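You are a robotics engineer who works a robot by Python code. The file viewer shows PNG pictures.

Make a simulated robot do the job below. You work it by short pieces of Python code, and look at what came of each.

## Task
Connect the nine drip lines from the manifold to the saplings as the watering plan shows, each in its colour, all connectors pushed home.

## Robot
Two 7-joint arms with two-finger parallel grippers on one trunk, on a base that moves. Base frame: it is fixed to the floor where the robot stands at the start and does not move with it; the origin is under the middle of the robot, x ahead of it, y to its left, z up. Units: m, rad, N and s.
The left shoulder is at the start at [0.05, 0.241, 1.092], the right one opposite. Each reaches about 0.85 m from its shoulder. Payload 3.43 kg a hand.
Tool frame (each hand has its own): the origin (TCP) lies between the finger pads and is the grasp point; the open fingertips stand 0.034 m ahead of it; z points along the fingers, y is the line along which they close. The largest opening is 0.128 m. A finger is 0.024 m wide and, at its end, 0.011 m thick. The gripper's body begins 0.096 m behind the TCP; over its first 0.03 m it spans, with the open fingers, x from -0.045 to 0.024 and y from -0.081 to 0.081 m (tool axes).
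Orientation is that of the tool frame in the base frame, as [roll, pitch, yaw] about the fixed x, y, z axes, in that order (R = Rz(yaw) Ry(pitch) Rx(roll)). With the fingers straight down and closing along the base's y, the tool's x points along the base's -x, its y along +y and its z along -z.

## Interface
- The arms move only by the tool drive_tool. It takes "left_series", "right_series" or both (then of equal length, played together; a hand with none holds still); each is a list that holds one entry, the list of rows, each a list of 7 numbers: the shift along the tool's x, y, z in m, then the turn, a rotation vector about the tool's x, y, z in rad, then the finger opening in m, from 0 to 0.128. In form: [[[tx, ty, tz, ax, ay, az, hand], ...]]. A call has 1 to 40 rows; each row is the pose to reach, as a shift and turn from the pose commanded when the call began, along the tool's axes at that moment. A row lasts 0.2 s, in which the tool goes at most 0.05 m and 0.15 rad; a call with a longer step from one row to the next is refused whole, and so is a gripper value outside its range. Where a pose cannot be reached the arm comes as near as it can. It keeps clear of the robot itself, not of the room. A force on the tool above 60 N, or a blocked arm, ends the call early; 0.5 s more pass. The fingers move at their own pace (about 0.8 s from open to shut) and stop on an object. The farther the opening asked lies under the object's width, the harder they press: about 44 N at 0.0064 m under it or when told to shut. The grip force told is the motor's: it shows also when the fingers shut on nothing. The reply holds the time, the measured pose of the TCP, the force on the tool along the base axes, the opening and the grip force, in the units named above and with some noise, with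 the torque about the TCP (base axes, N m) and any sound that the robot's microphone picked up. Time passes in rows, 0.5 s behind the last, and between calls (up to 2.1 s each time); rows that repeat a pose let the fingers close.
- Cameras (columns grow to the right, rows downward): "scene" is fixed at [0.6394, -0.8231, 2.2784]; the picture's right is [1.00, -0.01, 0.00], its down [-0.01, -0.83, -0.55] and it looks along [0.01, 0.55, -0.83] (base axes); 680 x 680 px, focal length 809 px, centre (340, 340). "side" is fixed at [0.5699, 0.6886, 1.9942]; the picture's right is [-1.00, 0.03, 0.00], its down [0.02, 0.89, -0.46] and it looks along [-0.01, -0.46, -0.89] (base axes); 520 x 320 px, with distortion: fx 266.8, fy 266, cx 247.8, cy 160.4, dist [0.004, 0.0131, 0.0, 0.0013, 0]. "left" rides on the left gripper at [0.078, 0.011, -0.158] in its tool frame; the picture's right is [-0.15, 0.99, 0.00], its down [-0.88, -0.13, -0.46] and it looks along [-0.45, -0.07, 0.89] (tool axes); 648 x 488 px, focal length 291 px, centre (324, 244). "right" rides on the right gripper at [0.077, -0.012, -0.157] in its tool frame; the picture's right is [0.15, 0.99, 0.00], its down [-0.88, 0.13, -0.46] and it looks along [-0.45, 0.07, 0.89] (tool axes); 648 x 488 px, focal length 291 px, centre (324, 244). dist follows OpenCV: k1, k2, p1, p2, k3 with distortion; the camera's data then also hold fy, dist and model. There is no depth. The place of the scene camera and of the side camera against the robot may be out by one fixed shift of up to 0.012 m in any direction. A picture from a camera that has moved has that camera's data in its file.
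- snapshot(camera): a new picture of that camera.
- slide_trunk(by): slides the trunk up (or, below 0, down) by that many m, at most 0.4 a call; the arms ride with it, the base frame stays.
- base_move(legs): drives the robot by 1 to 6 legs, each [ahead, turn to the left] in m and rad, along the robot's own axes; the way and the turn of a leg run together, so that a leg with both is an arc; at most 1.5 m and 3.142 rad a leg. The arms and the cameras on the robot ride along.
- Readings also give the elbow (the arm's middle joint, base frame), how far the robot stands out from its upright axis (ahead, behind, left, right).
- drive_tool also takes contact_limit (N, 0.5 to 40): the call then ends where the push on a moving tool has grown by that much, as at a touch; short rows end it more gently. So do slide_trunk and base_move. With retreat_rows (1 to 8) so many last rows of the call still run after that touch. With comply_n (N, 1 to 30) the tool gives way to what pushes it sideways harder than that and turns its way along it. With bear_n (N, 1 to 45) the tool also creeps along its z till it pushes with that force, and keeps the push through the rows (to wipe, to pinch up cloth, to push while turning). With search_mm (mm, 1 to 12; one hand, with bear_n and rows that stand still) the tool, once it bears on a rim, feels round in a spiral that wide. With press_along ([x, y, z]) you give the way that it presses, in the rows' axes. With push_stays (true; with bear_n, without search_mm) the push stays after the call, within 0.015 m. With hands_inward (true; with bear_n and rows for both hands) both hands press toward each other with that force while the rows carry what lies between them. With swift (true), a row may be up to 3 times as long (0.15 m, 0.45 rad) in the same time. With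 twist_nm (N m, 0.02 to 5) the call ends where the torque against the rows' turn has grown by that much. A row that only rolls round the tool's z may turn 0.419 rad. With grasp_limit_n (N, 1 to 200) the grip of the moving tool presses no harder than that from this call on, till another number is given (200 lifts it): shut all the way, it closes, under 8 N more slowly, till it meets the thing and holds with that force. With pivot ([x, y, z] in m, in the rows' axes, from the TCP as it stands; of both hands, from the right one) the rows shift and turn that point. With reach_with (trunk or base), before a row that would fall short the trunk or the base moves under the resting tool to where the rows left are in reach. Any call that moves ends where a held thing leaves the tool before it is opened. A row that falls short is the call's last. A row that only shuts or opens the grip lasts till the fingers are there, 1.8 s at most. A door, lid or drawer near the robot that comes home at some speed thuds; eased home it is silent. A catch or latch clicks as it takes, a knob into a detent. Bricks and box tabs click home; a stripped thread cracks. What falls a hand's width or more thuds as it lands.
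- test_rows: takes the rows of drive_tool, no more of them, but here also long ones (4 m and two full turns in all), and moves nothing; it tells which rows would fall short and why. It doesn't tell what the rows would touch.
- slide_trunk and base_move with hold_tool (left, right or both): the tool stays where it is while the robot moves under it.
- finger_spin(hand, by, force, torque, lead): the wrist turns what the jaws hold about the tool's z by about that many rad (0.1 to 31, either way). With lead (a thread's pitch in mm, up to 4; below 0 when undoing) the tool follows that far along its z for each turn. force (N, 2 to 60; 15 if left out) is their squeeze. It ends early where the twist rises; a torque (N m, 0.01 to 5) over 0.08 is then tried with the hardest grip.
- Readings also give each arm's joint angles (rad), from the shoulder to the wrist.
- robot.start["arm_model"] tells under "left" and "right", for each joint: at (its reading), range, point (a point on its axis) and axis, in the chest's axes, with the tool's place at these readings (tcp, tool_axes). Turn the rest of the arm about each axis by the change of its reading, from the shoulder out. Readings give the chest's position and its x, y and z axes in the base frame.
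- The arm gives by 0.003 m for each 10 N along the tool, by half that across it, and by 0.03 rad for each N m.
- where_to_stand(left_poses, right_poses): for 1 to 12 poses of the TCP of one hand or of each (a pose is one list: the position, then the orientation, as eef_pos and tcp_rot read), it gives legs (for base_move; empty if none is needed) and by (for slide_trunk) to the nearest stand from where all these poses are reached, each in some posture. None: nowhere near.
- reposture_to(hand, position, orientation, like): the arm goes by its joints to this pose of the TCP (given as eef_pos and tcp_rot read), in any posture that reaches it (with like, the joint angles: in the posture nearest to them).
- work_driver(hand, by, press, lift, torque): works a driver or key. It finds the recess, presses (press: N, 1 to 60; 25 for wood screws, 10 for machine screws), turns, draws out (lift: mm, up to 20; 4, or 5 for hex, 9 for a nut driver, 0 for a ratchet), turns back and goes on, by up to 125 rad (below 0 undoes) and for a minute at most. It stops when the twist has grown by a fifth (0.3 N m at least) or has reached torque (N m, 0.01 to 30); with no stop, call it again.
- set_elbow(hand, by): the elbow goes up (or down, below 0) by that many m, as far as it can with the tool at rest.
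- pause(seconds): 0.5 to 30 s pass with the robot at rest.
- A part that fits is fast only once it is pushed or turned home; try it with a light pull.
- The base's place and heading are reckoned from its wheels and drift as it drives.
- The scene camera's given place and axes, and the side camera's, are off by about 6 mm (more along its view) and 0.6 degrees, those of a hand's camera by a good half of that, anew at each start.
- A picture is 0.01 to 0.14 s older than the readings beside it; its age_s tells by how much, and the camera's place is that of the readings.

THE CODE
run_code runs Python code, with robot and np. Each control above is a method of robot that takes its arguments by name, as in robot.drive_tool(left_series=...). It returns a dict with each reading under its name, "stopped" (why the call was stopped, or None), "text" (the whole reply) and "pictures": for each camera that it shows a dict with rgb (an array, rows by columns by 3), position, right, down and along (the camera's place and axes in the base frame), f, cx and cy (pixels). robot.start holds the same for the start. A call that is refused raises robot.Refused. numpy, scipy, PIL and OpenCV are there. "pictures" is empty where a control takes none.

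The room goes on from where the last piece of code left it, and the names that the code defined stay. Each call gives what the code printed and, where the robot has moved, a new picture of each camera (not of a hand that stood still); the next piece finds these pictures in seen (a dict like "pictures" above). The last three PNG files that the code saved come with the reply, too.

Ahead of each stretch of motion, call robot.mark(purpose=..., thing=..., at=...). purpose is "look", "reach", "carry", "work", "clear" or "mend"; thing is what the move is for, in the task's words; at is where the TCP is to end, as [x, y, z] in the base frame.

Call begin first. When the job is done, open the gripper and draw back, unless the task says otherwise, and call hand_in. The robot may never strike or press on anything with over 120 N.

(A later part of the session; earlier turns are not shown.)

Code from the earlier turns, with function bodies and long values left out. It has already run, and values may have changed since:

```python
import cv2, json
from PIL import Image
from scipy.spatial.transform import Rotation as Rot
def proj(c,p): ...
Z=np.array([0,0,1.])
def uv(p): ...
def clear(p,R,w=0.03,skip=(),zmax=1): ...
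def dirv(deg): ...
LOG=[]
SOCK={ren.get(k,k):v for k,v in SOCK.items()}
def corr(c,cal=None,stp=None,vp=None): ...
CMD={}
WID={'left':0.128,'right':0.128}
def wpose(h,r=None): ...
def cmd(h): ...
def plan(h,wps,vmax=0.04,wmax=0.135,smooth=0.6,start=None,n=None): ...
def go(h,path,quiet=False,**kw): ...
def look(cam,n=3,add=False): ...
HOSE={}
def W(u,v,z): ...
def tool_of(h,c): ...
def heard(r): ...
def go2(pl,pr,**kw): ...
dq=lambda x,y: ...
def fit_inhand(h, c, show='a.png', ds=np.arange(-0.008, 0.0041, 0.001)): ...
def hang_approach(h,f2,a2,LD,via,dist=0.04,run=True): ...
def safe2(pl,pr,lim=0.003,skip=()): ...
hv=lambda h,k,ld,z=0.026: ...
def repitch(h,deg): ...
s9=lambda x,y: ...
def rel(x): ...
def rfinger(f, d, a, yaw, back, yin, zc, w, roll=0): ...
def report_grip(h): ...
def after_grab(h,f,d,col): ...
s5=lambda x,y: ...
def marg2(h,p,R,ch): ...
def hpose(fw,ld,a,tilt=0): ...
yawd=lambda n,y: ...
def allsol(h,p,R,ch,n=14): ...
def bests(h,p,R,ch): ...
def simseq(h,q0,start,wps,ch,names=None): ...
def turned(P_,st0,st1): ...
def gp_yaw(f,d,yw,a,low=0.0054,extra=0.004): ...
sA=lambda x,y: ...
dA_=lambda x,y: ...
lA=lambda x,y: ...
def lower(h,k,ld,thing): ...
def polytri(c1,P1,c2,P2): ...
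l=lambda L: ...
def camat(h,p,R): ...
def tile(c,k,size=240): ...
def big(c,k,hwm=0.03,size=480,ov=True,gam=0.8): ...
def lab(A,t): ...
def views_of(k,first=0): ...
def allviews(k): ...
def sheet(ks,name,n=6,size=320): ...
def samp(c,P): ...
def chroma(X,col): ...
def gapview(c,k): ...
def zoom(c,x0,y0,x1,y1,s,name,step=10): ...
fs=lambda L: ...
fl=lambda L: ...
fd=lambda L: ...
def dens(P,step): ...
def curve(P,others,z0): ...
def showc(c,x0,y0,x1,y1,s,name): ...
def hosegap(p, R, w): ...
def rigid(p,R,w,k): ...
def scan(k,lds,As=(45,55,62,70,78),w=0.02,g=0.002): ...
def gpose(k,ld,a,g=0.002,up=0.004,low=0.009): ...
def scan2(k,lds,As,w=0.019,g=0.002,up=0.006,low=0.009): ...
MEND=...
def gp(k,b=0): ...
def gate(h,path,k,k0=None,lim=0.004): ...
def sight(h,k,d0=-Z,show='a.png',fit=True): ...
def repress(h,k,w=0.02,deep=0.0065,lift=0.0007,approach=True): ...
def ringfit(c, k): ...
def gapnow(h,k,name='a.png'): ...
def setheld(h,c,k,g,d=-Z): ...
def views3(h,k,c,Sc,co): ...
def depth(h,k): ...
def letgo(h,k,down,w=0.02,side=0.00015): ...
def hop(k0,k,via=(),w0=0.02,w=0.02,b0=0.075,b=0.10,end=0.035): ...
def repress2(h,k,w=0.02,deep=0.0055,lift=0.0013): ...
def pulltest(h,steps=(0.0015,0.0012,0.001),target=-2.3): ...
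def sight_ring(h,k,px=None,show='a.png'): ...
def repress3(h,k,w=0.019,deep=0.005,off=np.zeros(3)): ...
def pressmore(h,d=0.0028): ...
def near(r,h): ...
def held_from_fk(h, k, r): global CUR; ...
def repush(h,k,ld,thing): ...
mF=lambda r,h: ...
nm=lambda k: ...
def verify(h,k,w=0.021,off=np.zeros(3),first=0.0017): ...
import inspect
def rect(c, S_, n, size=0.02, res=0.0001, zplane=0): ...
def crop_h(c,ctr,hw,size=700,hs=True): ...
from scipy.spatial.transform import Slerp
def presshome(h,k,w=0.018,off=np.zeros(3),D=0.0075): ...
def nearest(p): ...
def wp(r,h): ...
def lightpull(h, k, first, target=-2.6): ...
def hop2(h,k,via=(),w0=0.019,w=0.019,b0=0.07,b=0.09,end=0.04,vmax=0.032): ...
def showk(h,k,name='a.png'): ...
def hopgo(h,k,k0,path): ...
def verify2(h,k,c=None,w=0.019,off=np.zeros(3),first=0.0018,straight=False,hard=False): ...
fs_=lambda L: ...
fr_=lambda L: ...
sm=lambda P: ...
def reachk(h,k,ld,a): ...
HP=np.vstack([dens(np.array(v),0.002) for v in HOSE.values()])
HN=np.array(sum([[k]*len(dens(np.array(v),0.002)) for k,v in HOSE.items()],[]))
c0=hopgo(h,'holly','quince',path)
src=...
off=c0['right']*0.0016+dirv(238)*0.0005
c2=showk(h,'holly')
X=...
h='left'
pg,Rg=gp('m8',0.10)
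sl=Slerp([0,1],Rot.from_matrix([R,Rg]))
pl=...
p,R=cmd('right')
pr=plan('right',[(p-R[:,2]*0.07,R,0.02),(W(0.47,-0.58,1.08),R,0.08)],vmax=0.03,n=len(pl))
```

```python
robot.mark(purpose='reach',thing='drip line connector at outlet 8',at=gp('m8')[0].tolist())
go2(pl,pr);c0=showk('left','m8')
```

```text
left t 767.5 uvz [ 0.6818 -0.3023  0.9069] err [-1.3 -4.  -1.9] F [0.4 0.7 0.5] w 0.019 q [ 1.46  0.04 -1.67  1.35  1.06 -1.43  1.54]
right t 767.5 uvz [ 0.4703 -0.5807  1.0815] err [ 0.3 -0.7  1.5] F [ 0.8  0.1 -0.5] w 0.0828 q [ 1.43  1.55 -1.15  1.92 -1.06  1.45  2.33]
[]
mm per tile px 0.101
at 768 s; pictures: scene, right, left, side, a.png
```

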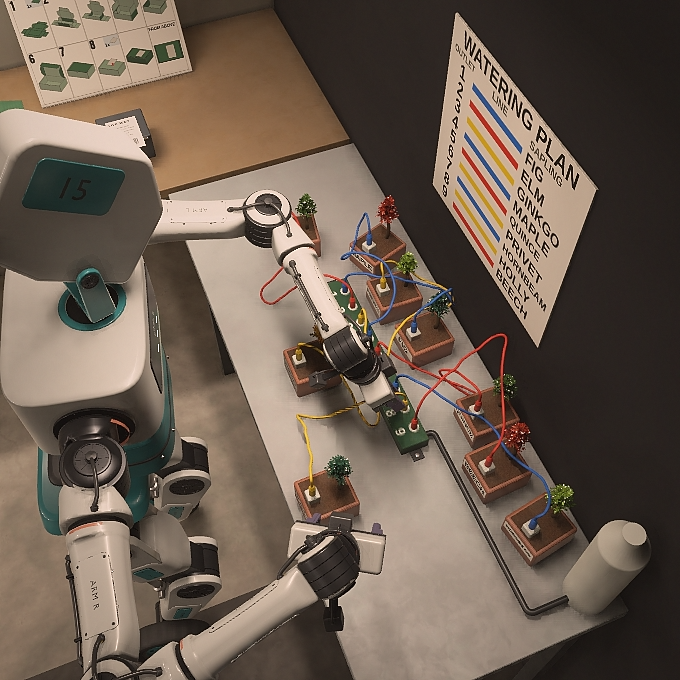

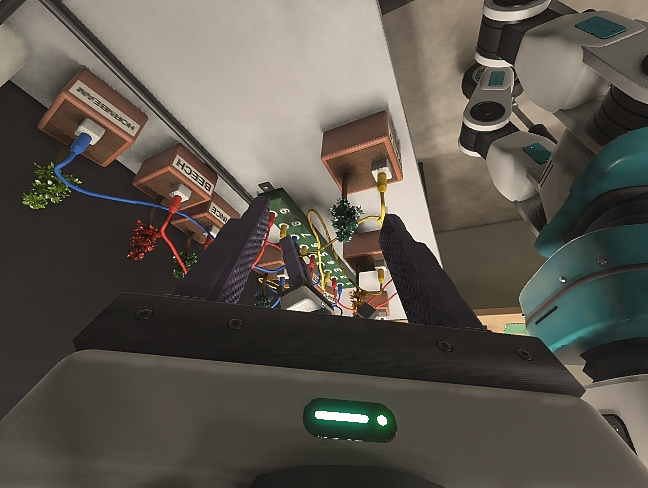

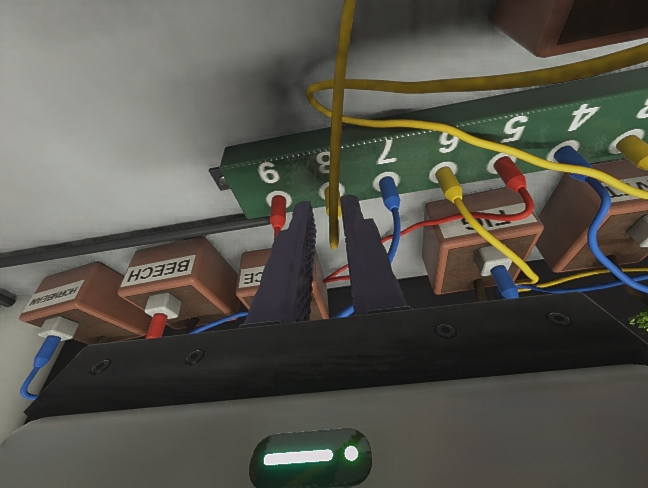

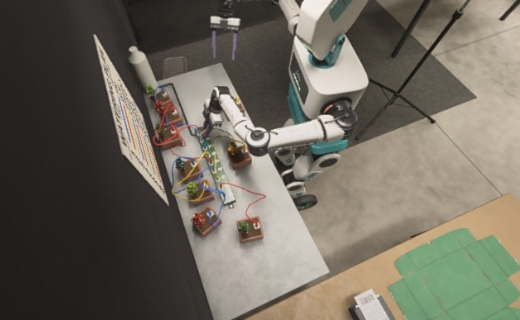

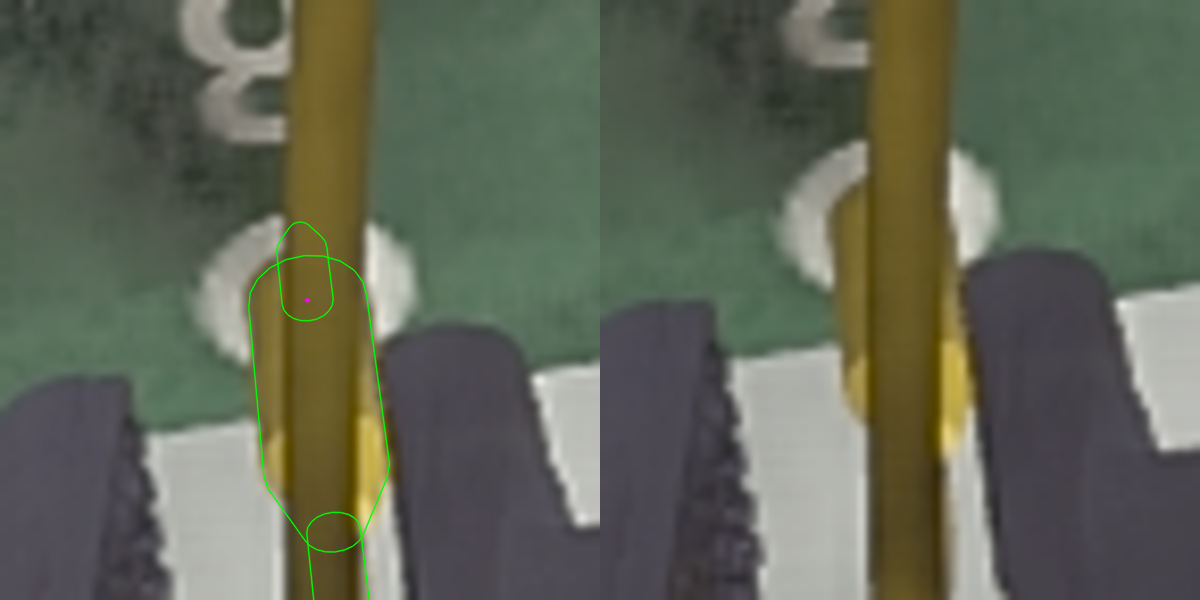

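```python
h='left';print((uv(tool_of(h,c0)[0]-wpose(h)[0])*1000).round(1))
src=inspect.getsource(verify2).replace("F[2]<-2.6 or (F[2]<-1.8 and dz<0.0005)","F[2]<-2.6").replace('def verify2','def verify3');exec(src)
print(verify3(h,'m8',c0,w=0.019,off=-dirv(90)*0.001,first=0.002))
c2=showk(h,'m8')
```

```text
[-0.6  0.4  0.2]
hose gap 0.002 y8 at row 0
[[ 0.    1.45  0.04 -1.67  1.33  1.05 -1.42  1.53  0.    0.09]
 [ 2.    1.41  0.03 -1.67  1.28  1.02 -1.39  1.51  0.    0.07]
 [ 4.    1.38  0.03 -1.66  1.24  1.   -1.37  1.49  0.    0.06]] maxerr 0.0 minclear 0.06
5 rows; least clearance 0.016 plug_m9 at row 3
left t 770.2 uvz [ 0.7011 -0.2989  0.874 ] err [1.7 0.7 1.8] 0.002 F [ 0.2 -0.4  0.2] w 0.0113 gf 43.8 q [ 1.4   0.04 -1.69  1.26  1.02 -1.35  1.5 ] cz 1.1955 []
pulled 2.0 rose 0.1 [ 0.6 -1.1 -4.3] []
left t 772.0 uvz [ 0.699  -0.2995  0.8712] err [0.4 0.1 2.5] 0.005 F [0.1 0.2 0.2] w 0.0192 gf 0.0 q [ 1.4   0.03 -1.69  1.25  1.02 -1.36  1.5 ] cz 1.1954 []
done
mm per tile px 0.087
at 772 s; pictures: scene, right, left, side, a.png
```

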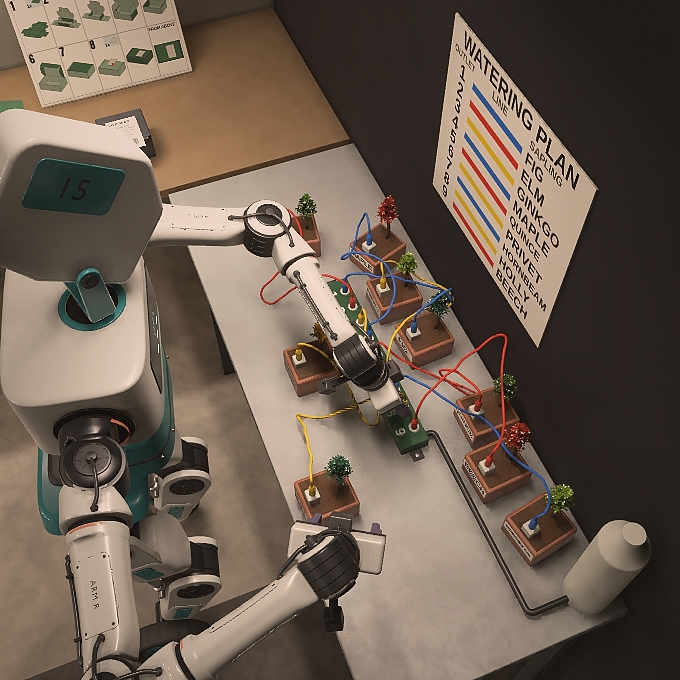

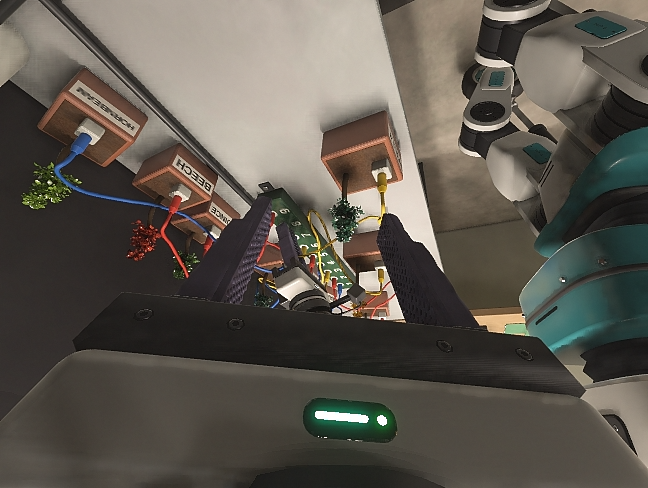

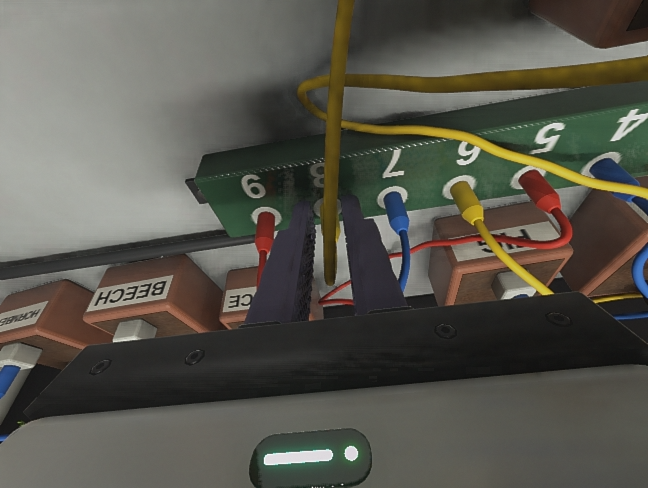

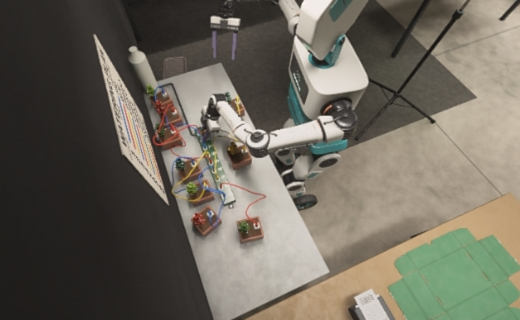

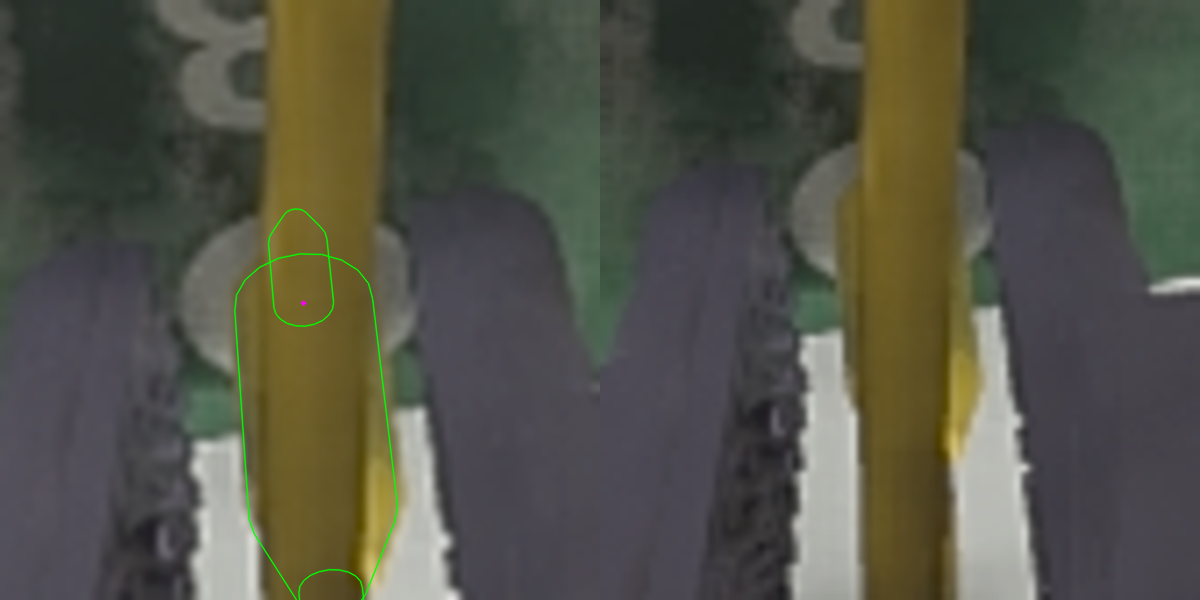

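```python
p,R=cmd(h);pg,Rg=gp('m5',0.11);sl=Slerp([0,1],Rot.from_matrix([R,Rg]))
path=hop2(h,'m5',via=[(W(0.675,-0.24,1.0),sl(0.6).as_matrix(),0.019)],b0=0.11,b=0.115,end=0.045,w=0.019,w0=0.019,vmax=0.034)
print([(int(rigid(p,R,w,'m5')[0]*1000),rigid(p,R,w,'m5')[1]) for p,R,w in path])
print([(int(hosegap(p,R,w)[0]*1000),str(hosegap(p,R,w)[1])) for p,R,w in path])
print(np.array([uv(p) for p in HP[HN=='y3'][::8]]).round(3).tolist()[:14])
o_=np.array(Image.fromarray(np.clip(c0['rgb'],0,255).astype(np.uint8)).resize((1296,976),Image.LANCZOS))
for x in proj(c0,HP[((HP-c0['position'])@c0['along'])>0.05])[::3]*2+0.5: cv2.circle(o_,(int(x[0]),int(x[1])),1,(0,255,0),-1)
Image.fromarray(o_).save('c.png')
```

```text
[(1, 'plug_m8'), (8, 'plug_m8'), (27, 'plug_m8'), (51, 'plug_m8'), (65, 'plug_m7'), (68, 'tree_ginkgo'), (51, 'tree_ginkgo'), (41, 'tree_ginkgo'), (33, 'plug_m6'), (19, 'plug_m6'), (18, 'plug_m6')]
[(4, 'y8'), (4, 'y8'), (5, 'y8'), (22, 'y8'), (41, 'b7'), (53, 'b7'), (62, 'y6'), (46, 'y6'), (19, 'y6'), (7, 'r5'), (1, 'r5')]
[[0.715, -0.069, 0.866], [0.715, -0.077, 0.88], [0.714, -0.088, 0.887], [0.71, -0.103, 0.885], [0.705, -0.117, 0.879], [0.701, -0.131, 0.873], [0.698, -0.146, 0.868], [0.694, -0.159, 0.86], [0.689, -0.174, 0.856], [0.683, -0.188, 0.851], [0.678, -0.202, 0.847], [0.672, -0.216, 0.841], [0.67, -0.23, 0.834], [0.67, -0.244, 0.826]]
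at 772 s; pictures: c.png
```

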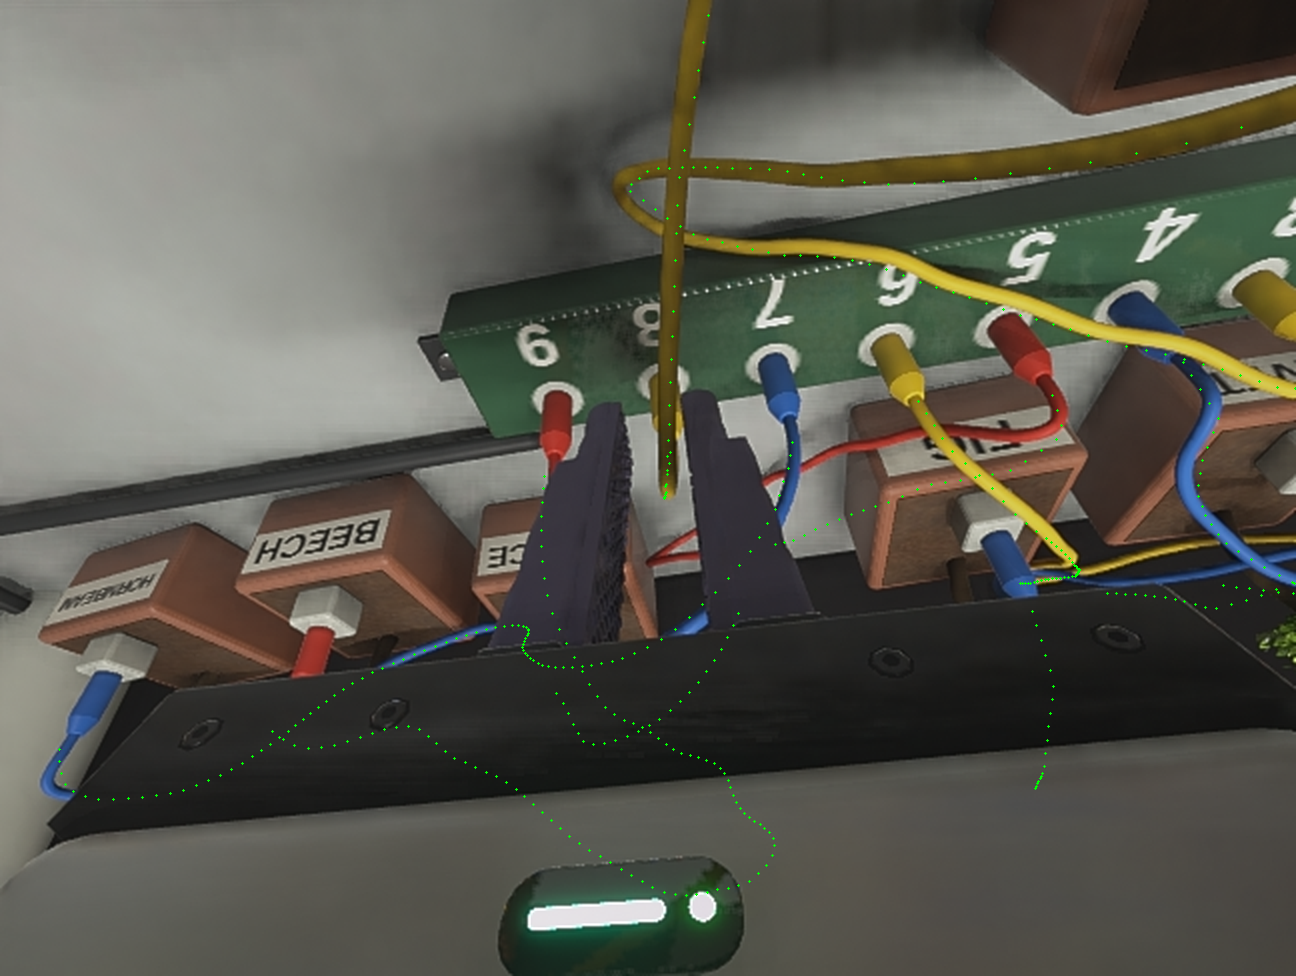

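```python
c0=hopgo(h,'m5','m8',path)
```

```text
[(4, 'y8'), (4, 'y8'), (5, 'y8'), (22, 'y8'), (41, 'b7'), (53, 'b7'), (62, 'y6'), (46, 'y6'), (19, 'y6'), (7, 'r5'), (1, 'r5')]
hose gap 0.001 r5 at row 10
[[ 0.    1.41  0.04 -1.67  1.28  1.02 -1.39  1.51  0.    0.07]
 [ 5.    1.62  0.23 -1.55  1.48  1.35 -1.6   1.56  0.    0.16]
 [10.    1.53  0.4  -1.64  1.45  1.38 -1.46  1.5   0.    0.11]] maxerr 0.0 minclear 0.069
11 rows; least clearance 0.017 plug_m9 at row 0
left t 774.7 uvz [ 0.6987 -0.1619  0.918 ] err [-1.4  2.4 -0.7] 0.002 F [ 0.1  0.3 -0.3] w 0.0192 gf 0.1 q [ 1.44  0.41 -1.54  1.47  1.3  -1.53  1.49] cz 1.1979 []
mm per tile px 0.103
at 775 s; pictures: scene, left, side, a.png
```

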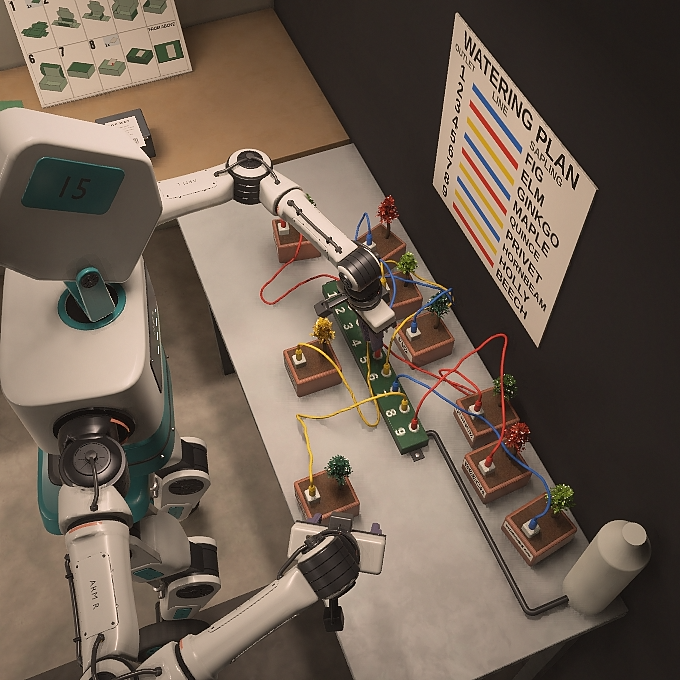

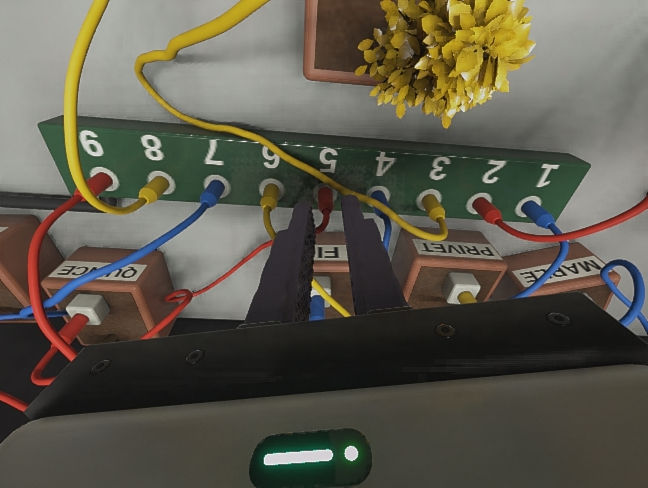

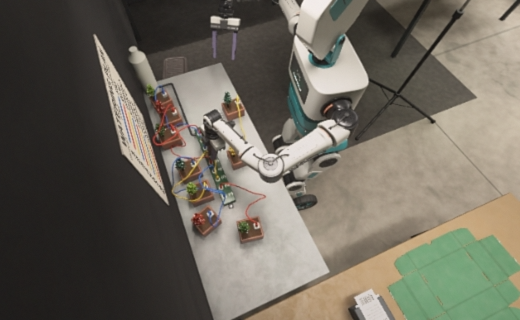

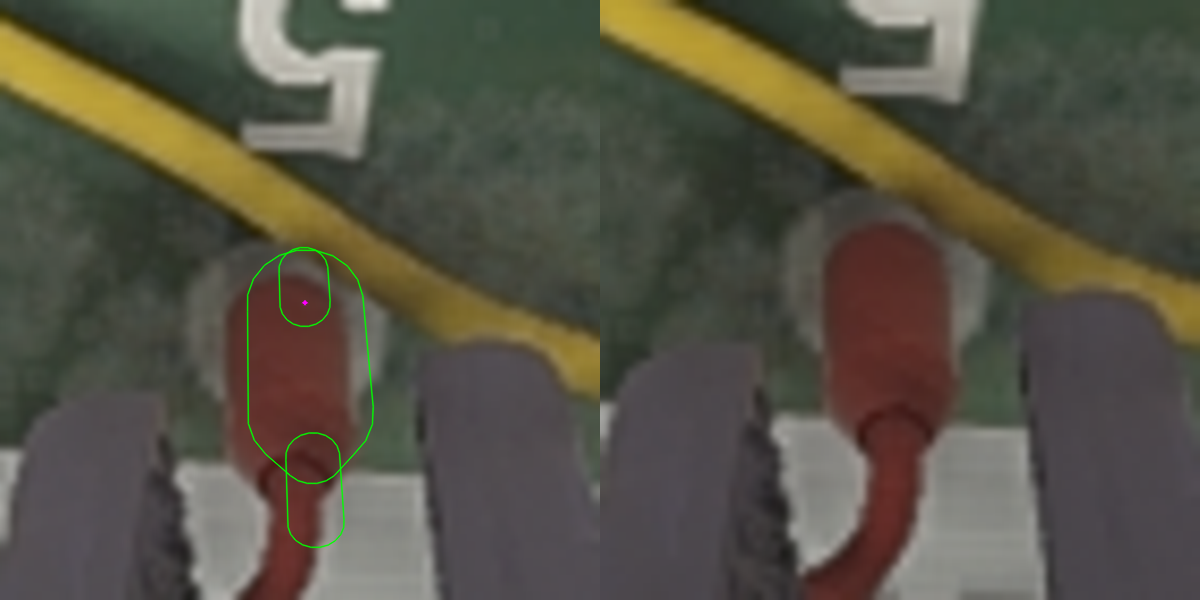

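```python
print((uv(tool_of(h,c0)[0]-wpose(h)[0])*1000).round(1))
off=-c0['right']*0.0019-dirv(193)*0.0045
print(verify3(h,'m5',c0,w=0.019,off=off,first=0.002))
c2=showk(h,'m5')
```

```text
[ 3.6 -1.6  0.5]
hose gap -0.004 y3 at row 2
[[ 0.    1.45  0.4  -1.55  1.44  1.31 -1.51  1.47  0.    0.1 ]
 [ 2.    1.43  0.39 -1.58  1.41  1.29 -1.47  1.46  0.    0.08]
 [ 5.    1.4   0.38 -1.6   1.37  1.27 -1.43  1.45  0.    0.07]] maxerr 0.0 minclear 0.067
6 rows; least clearance 0.013 plug_m6 at row 5
left t 776.3 uvz [ 0.7052 -0.1651  0.9082] err [-6.4 -1.6 34. ] 0.022 F [ 1.4 -1.5  2.8] w 0.0194 gf 0.3 q [ 1.42  0.4  -1.54  1.45  1.27 -1.49  1.48] cz 1.1979 ["stopped in row 4 (left hand): the force on the tool changed by as much as was asked; the commanded pose now lies on the row's line, as far along as th"]
CHECK
mm per tile px 0.098
at 776 s; pictures: scene, left, side, a.png
```

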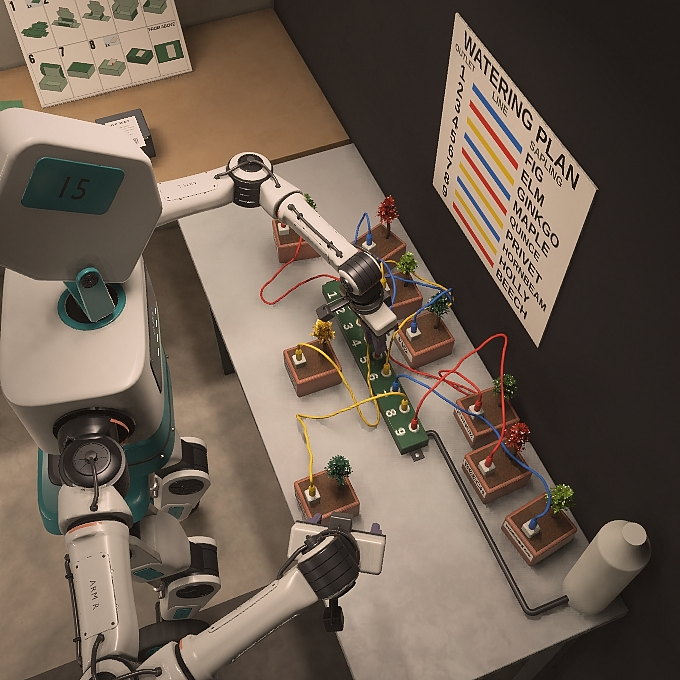

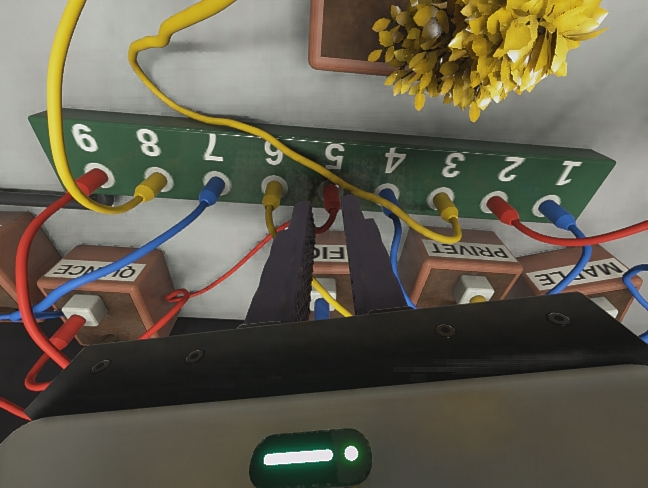

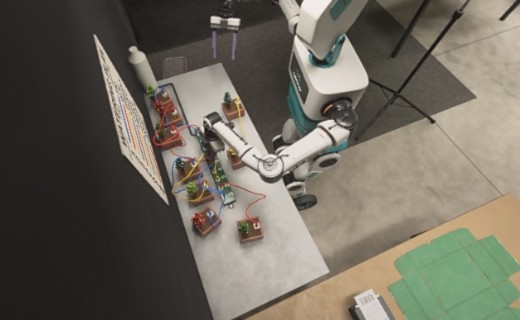

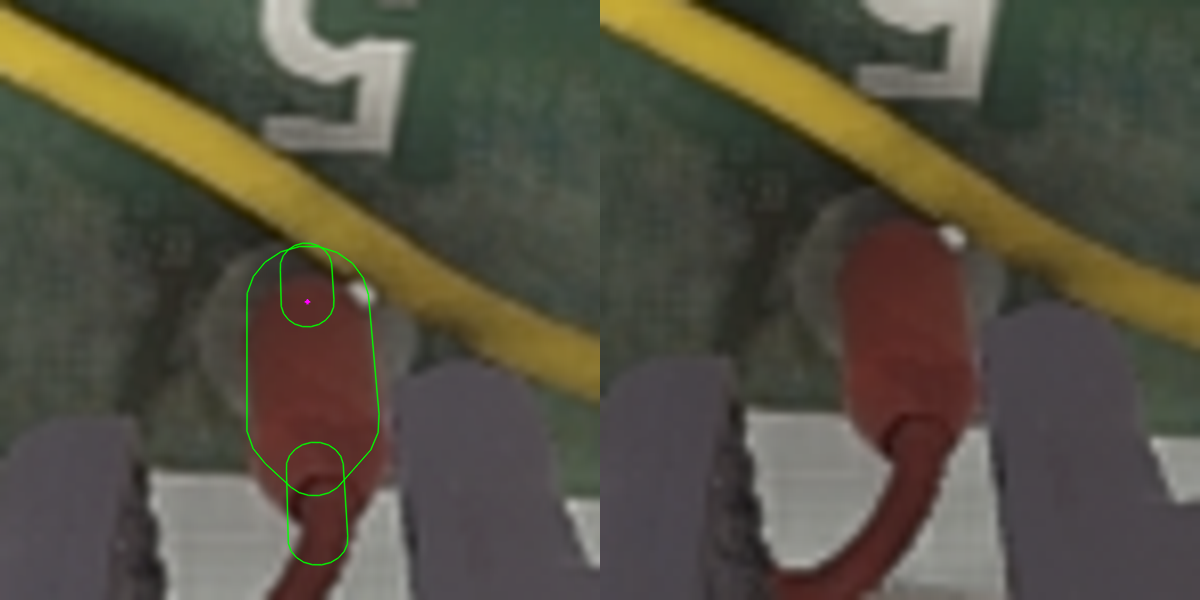

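```python
cur=CUR
CUR=LOG[218];pA,RA=wpose('left');CUR=LOG[217];pB,RB=wpose('left');CUR=cur
print(uv(pA),uv(pB),uv(wpose(h)[0]),uv(gp('m5')[0]),Rot.from_matrix(RA@gp('m5')[1].T).magnitude(),Rot.from_matrix(wpose(h)[1]@gp('m5')[1].T).as_rotvec())
print(CUR['left_contact_force'],CUR['left_ft_torque'])
cq=corr(look(h,8))
Image.fromarray(np.clip(255*(np.clip(cq['rgb'],0,255)/255)**0.7,0,255).astype(np.uint8)[150:310,240:400]).resize((800,800),Image.BICUBIC).save('a.png')
cs3=corr(look('scene',6));Image.fromarray(crop_h(cs3,SOCK['m5'],40,size=700,hs=False)).save('b.png')
```

```text
[ 0.7064 -0.1622  0.8735] [ 0.7009 -0.1631  0.9201] [ 0.7052 -0.1651  0.9082] [ 0.707  -0.1627  0.8743] 0.002827947770186175 [-0.0058 -0.0207  0.0008]
[1.8, -0.9, 2.8] [-0.03, -0.08, -0.04]
at 776 s; pictures: a.png, b.png
```

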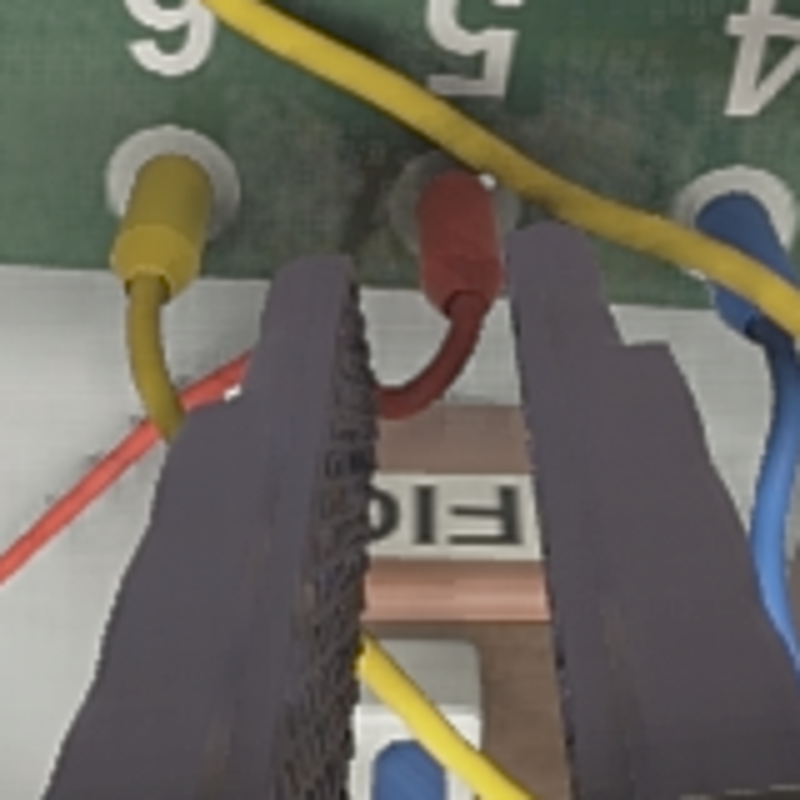

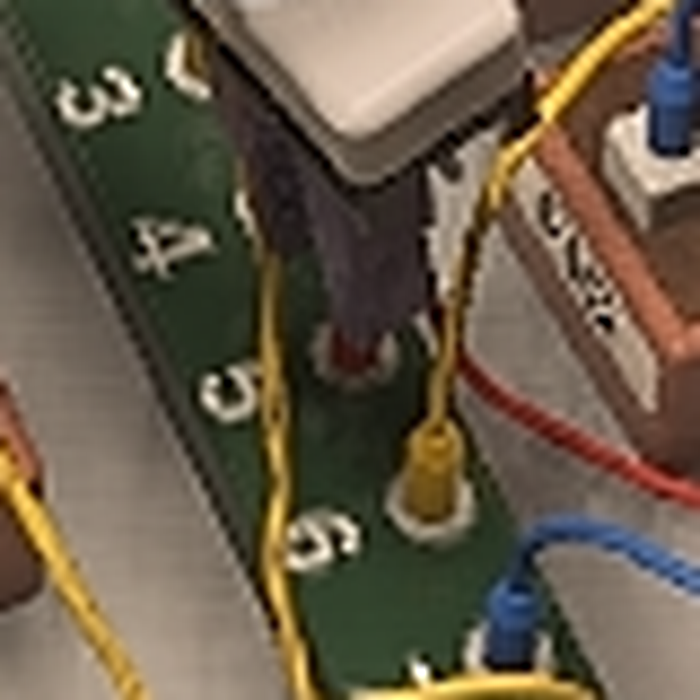

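```python
R=gp('m5')[1];p=wpose(h)[0];CMD[h]=(p,R);WID[h]=0.019
robot.mark(purpose='mend',thing='move the fingertip off the red line at outlet 5',at=(pA-R[:,2]*0.036).tolist())
tgt=pA-dirv(0)*0.001
p1=tgt-R[:,2]*0.039-dirv(0)*0.0012
r=go(h,[(p1,R,0.019),(p1,R,0.019)])
print(mF(r,h).round(1),(uv(wpose(h)[0]-(tgt-R[:,2]*((wpose(h)[0]-tgt)[2]/-R[2,2])))*1000).round(1))
c0=corr(look(h,6))
Image.fromarray(np.clip(255*(np.clip(c0['rgb'],0,255)/255)**0.7,0,255).astype(np.uint8)[150:310,240:400]).resize((800,800),Image.BICUBIC).save('a.png')
```

```text
left t 776.8 uvz [ 0.6984 -0.1634  0.9103] err [ 0.2  0.2 -1.7] 0.024 F [ 1.4 -1.1  3.3] w 0.0194 gf 0.9 q [ 1.42  0.42 -1.54  1.49  1.27 -1.51  1.5 ] cz 1.1979 []
[ 1.4 -1.1  3.3] [-1.3  0.1  0. ]
at 777 s; pictures: scene, left, side, a.png
```

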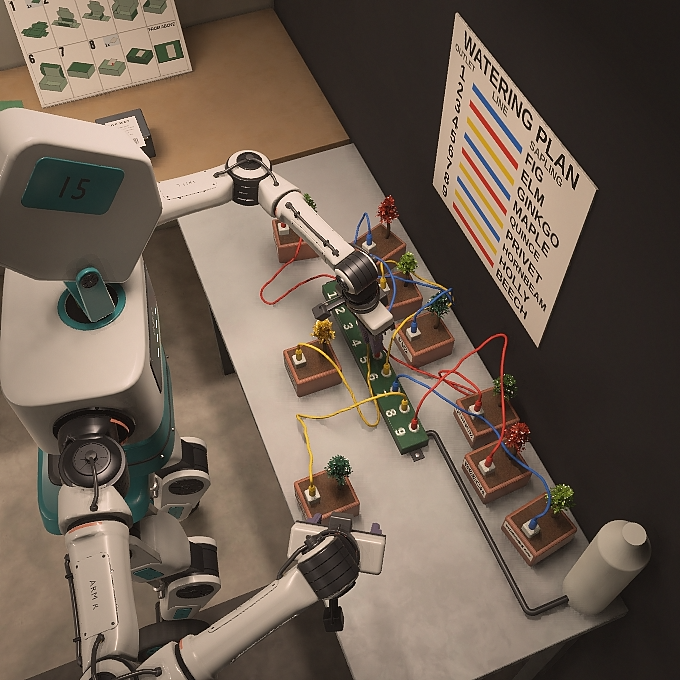

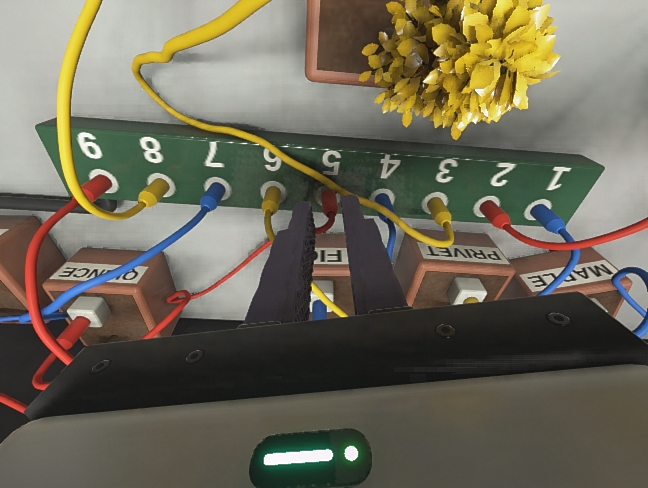

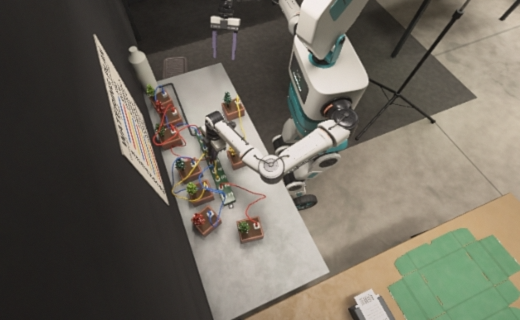

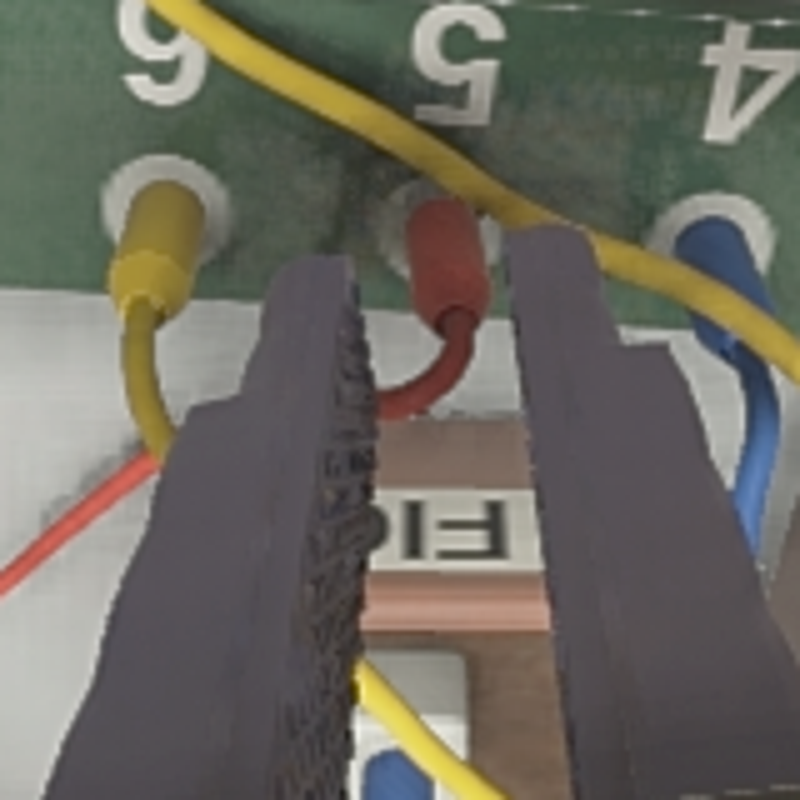

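```python
p,R=cmd(h);p2=p-R[:,2]*0.014-dirv(0)*0.001
r=go(h,[((p+p2)/2,R,0.019),(p2,R,0.019)])
print(Rot.from_matrix(wpose(h)[1]@R.T).as_rotvec(),(uv(wpose(h)[0]-(tgt-R[:,2]*((wpose(h)[0]-tgt)[2]/-R[2,2])))*1000).round(1))
c0=corr(look(h,6))
o_=np.array(Image.fromarray(np.clip(255*(np.clip(c0['rgb'],0,255)/255)**0.7,0,255).astype(np.uint8)[150:310,240:400]).resize((800,800),Image.BICUBIC))
for x in (proj(c0,np.array([SOCK[k] for k in('m4','m5','m6')]))-[240,150]+.5)*5: cv2.circle(o_,(int(x[0]),int(x[1])),4,(255,0,255),-1)
Image.fromarray(o_).save('a.png')
cs3=corr(look('scene',6));Image.fromarray(crop_h(cs3,SOCK['m5'],40,size=700,hs=False)).save('b.png')
```

```text
left t 777.7 uvz [ 0.6956 -0.1623  0.9229] err [ 0.5  1.7 -2.9] 0.013 F [-0.9 -0.1 -0.3] w 0.0192 gf 0.0 q [ 1.44  0.42 -1.52  1.51  1.29 -1.54  1.51] cz 1.1979 []
[-0.0042 -0.0124 -0.0002] [-2.1  1.6  0. ]
at 778 s; pictures: scene, left, side, a.png, b.png
```

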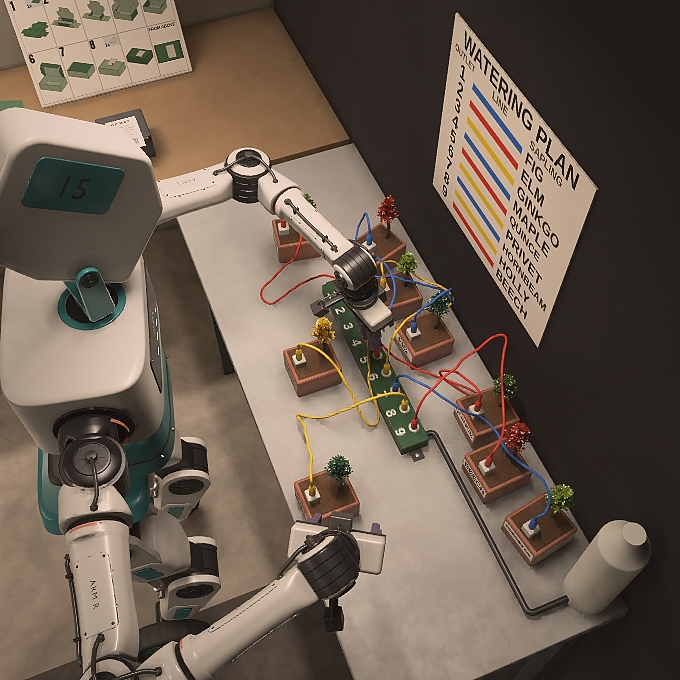

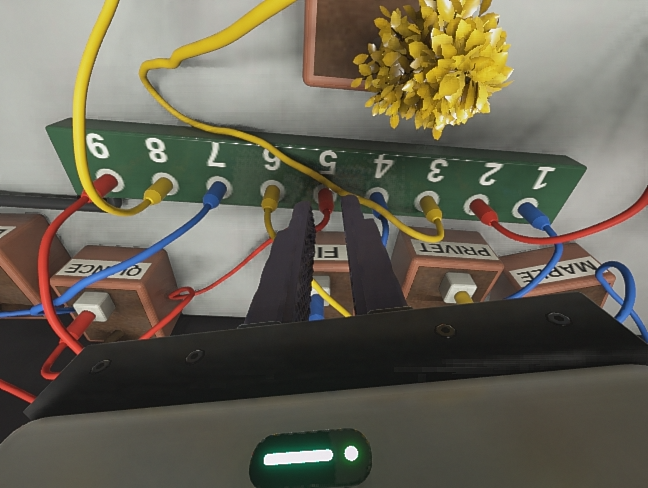

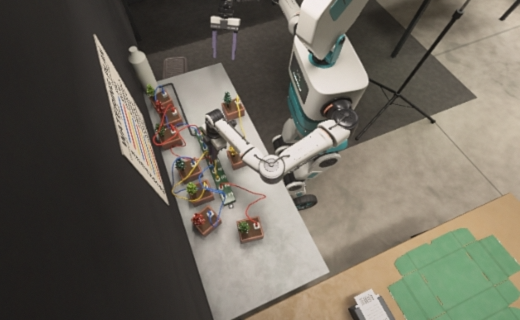

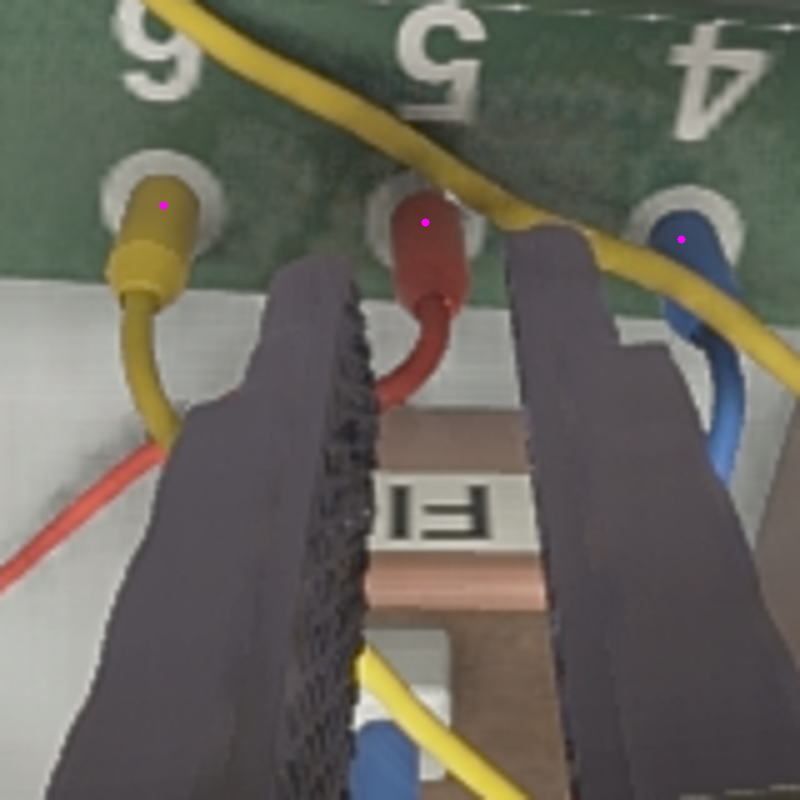

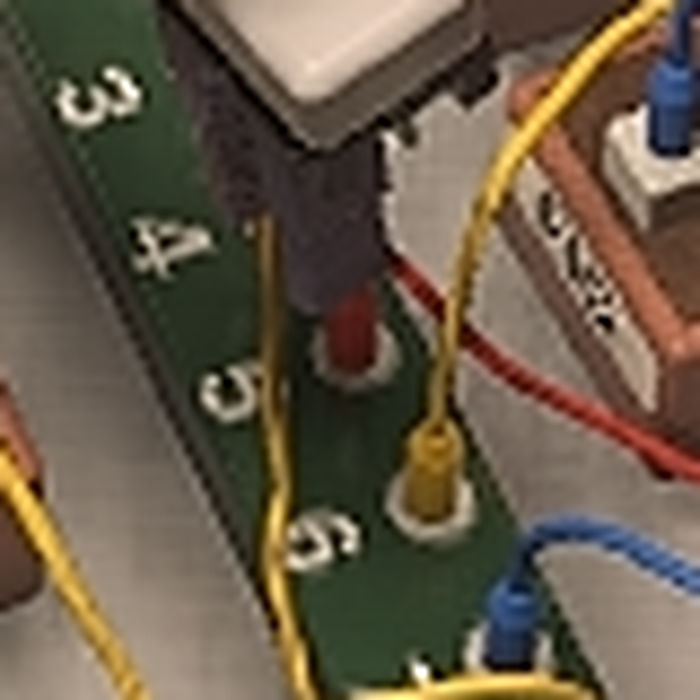

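```python
k='m5';R=gp(k)[1];p=wpose(h)[0];CMD[h]=(p,R)
robot.mark(purpose='reach',thing='drip line connector at outlet 5',at=tgt.tolist())
U_=dirv(0);V_=dirv(90)
path=[(tgt-R[:,2]*b-U_*o+V_*0.0008,R,0.019) for b,o in((0.04,0.002),(0.03,0.002),(0.02,0.0015),(0.01,0.001),(0.003,0.0),(0,0))]
path.append((path[-1][0],R,0))
r=go(h,path,contact_limit=4);z0=wpose(h)[0][2];tot=0;s=0.002;state='unsure'
if not r['stopped'] and 0.009<r[h+'_gripper_width']<0.013:
    robot.mark(purpose='work',thing='light pull on the connector at outlet 5, then press it home',at=tgt.tolist())
    for i in range(5):
        p,R=cmd(h);F=np.array(CUR.get(h+'_mean force',CUR[h+'_contact_force']));r=go(h,[(p+Z*s+F*[1,1,0]*0.00008,R,0)]*3,quiet=True);tot+=s;F=mF(r,h);dz=wpose(h)[0][2]-z0
        print('pulled %.1f rose %.1f'%(tot*1000,dz*1000),F.round(1),heard(r))
        if F[2]<-2.7: state='holds';break
        if dz>0.0016: state='free';break
        s=float(np.clip((F[2]+3)*0.0005,0.0006,0.0013))
    if state=='holds':
        p,R=cmd(h);d=-Z*(tot+0.0045)
        robot.mark(purpose='clear',thing='drip line connector at outlet 5',at=(p+d).tolist())
        r=go(h,[(p+d,R,0),(p+d,R,0),(p+d,R,0.019)])
print(state)
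c3=corr(look(h,6))
Image.fromarray(np.clip(255*(np.clip(c3['rgb'],0,255)/255)**0.6,0,255).astype(np.uint8)[150:310,240:400]).resize((800,800),Image.BICUBIC).save('a.png')
```

```text
left t 780.9 uvz [ 0.7056 -0.1628  0.8747] err [ 0.2 -1.5  1.2] 0.013 F [-1.  -0.1  0.8] w 0.0113 gf 44.1 q [ 1.36  0.4  -1.55  1.42  1.22 -1.45  1.47] cz 1.1979 []
pulled 2.0 rose 0.0 [ 0.1 -0.5 -3.5] []
left t 782.6 uvz [ 0.7045 -0.1623  0.8703] err [-0.8 -0.9  1.3] 0.015 F [-0.7  0.5  2.1] w 0.0193 gf 0.4 q [ 1.38  0.39 -1.58  1.42  1.24 -1.44  1.48] cz 1.1956 []
holds
at 783 s; pictures: scene, left, side, a.png
```

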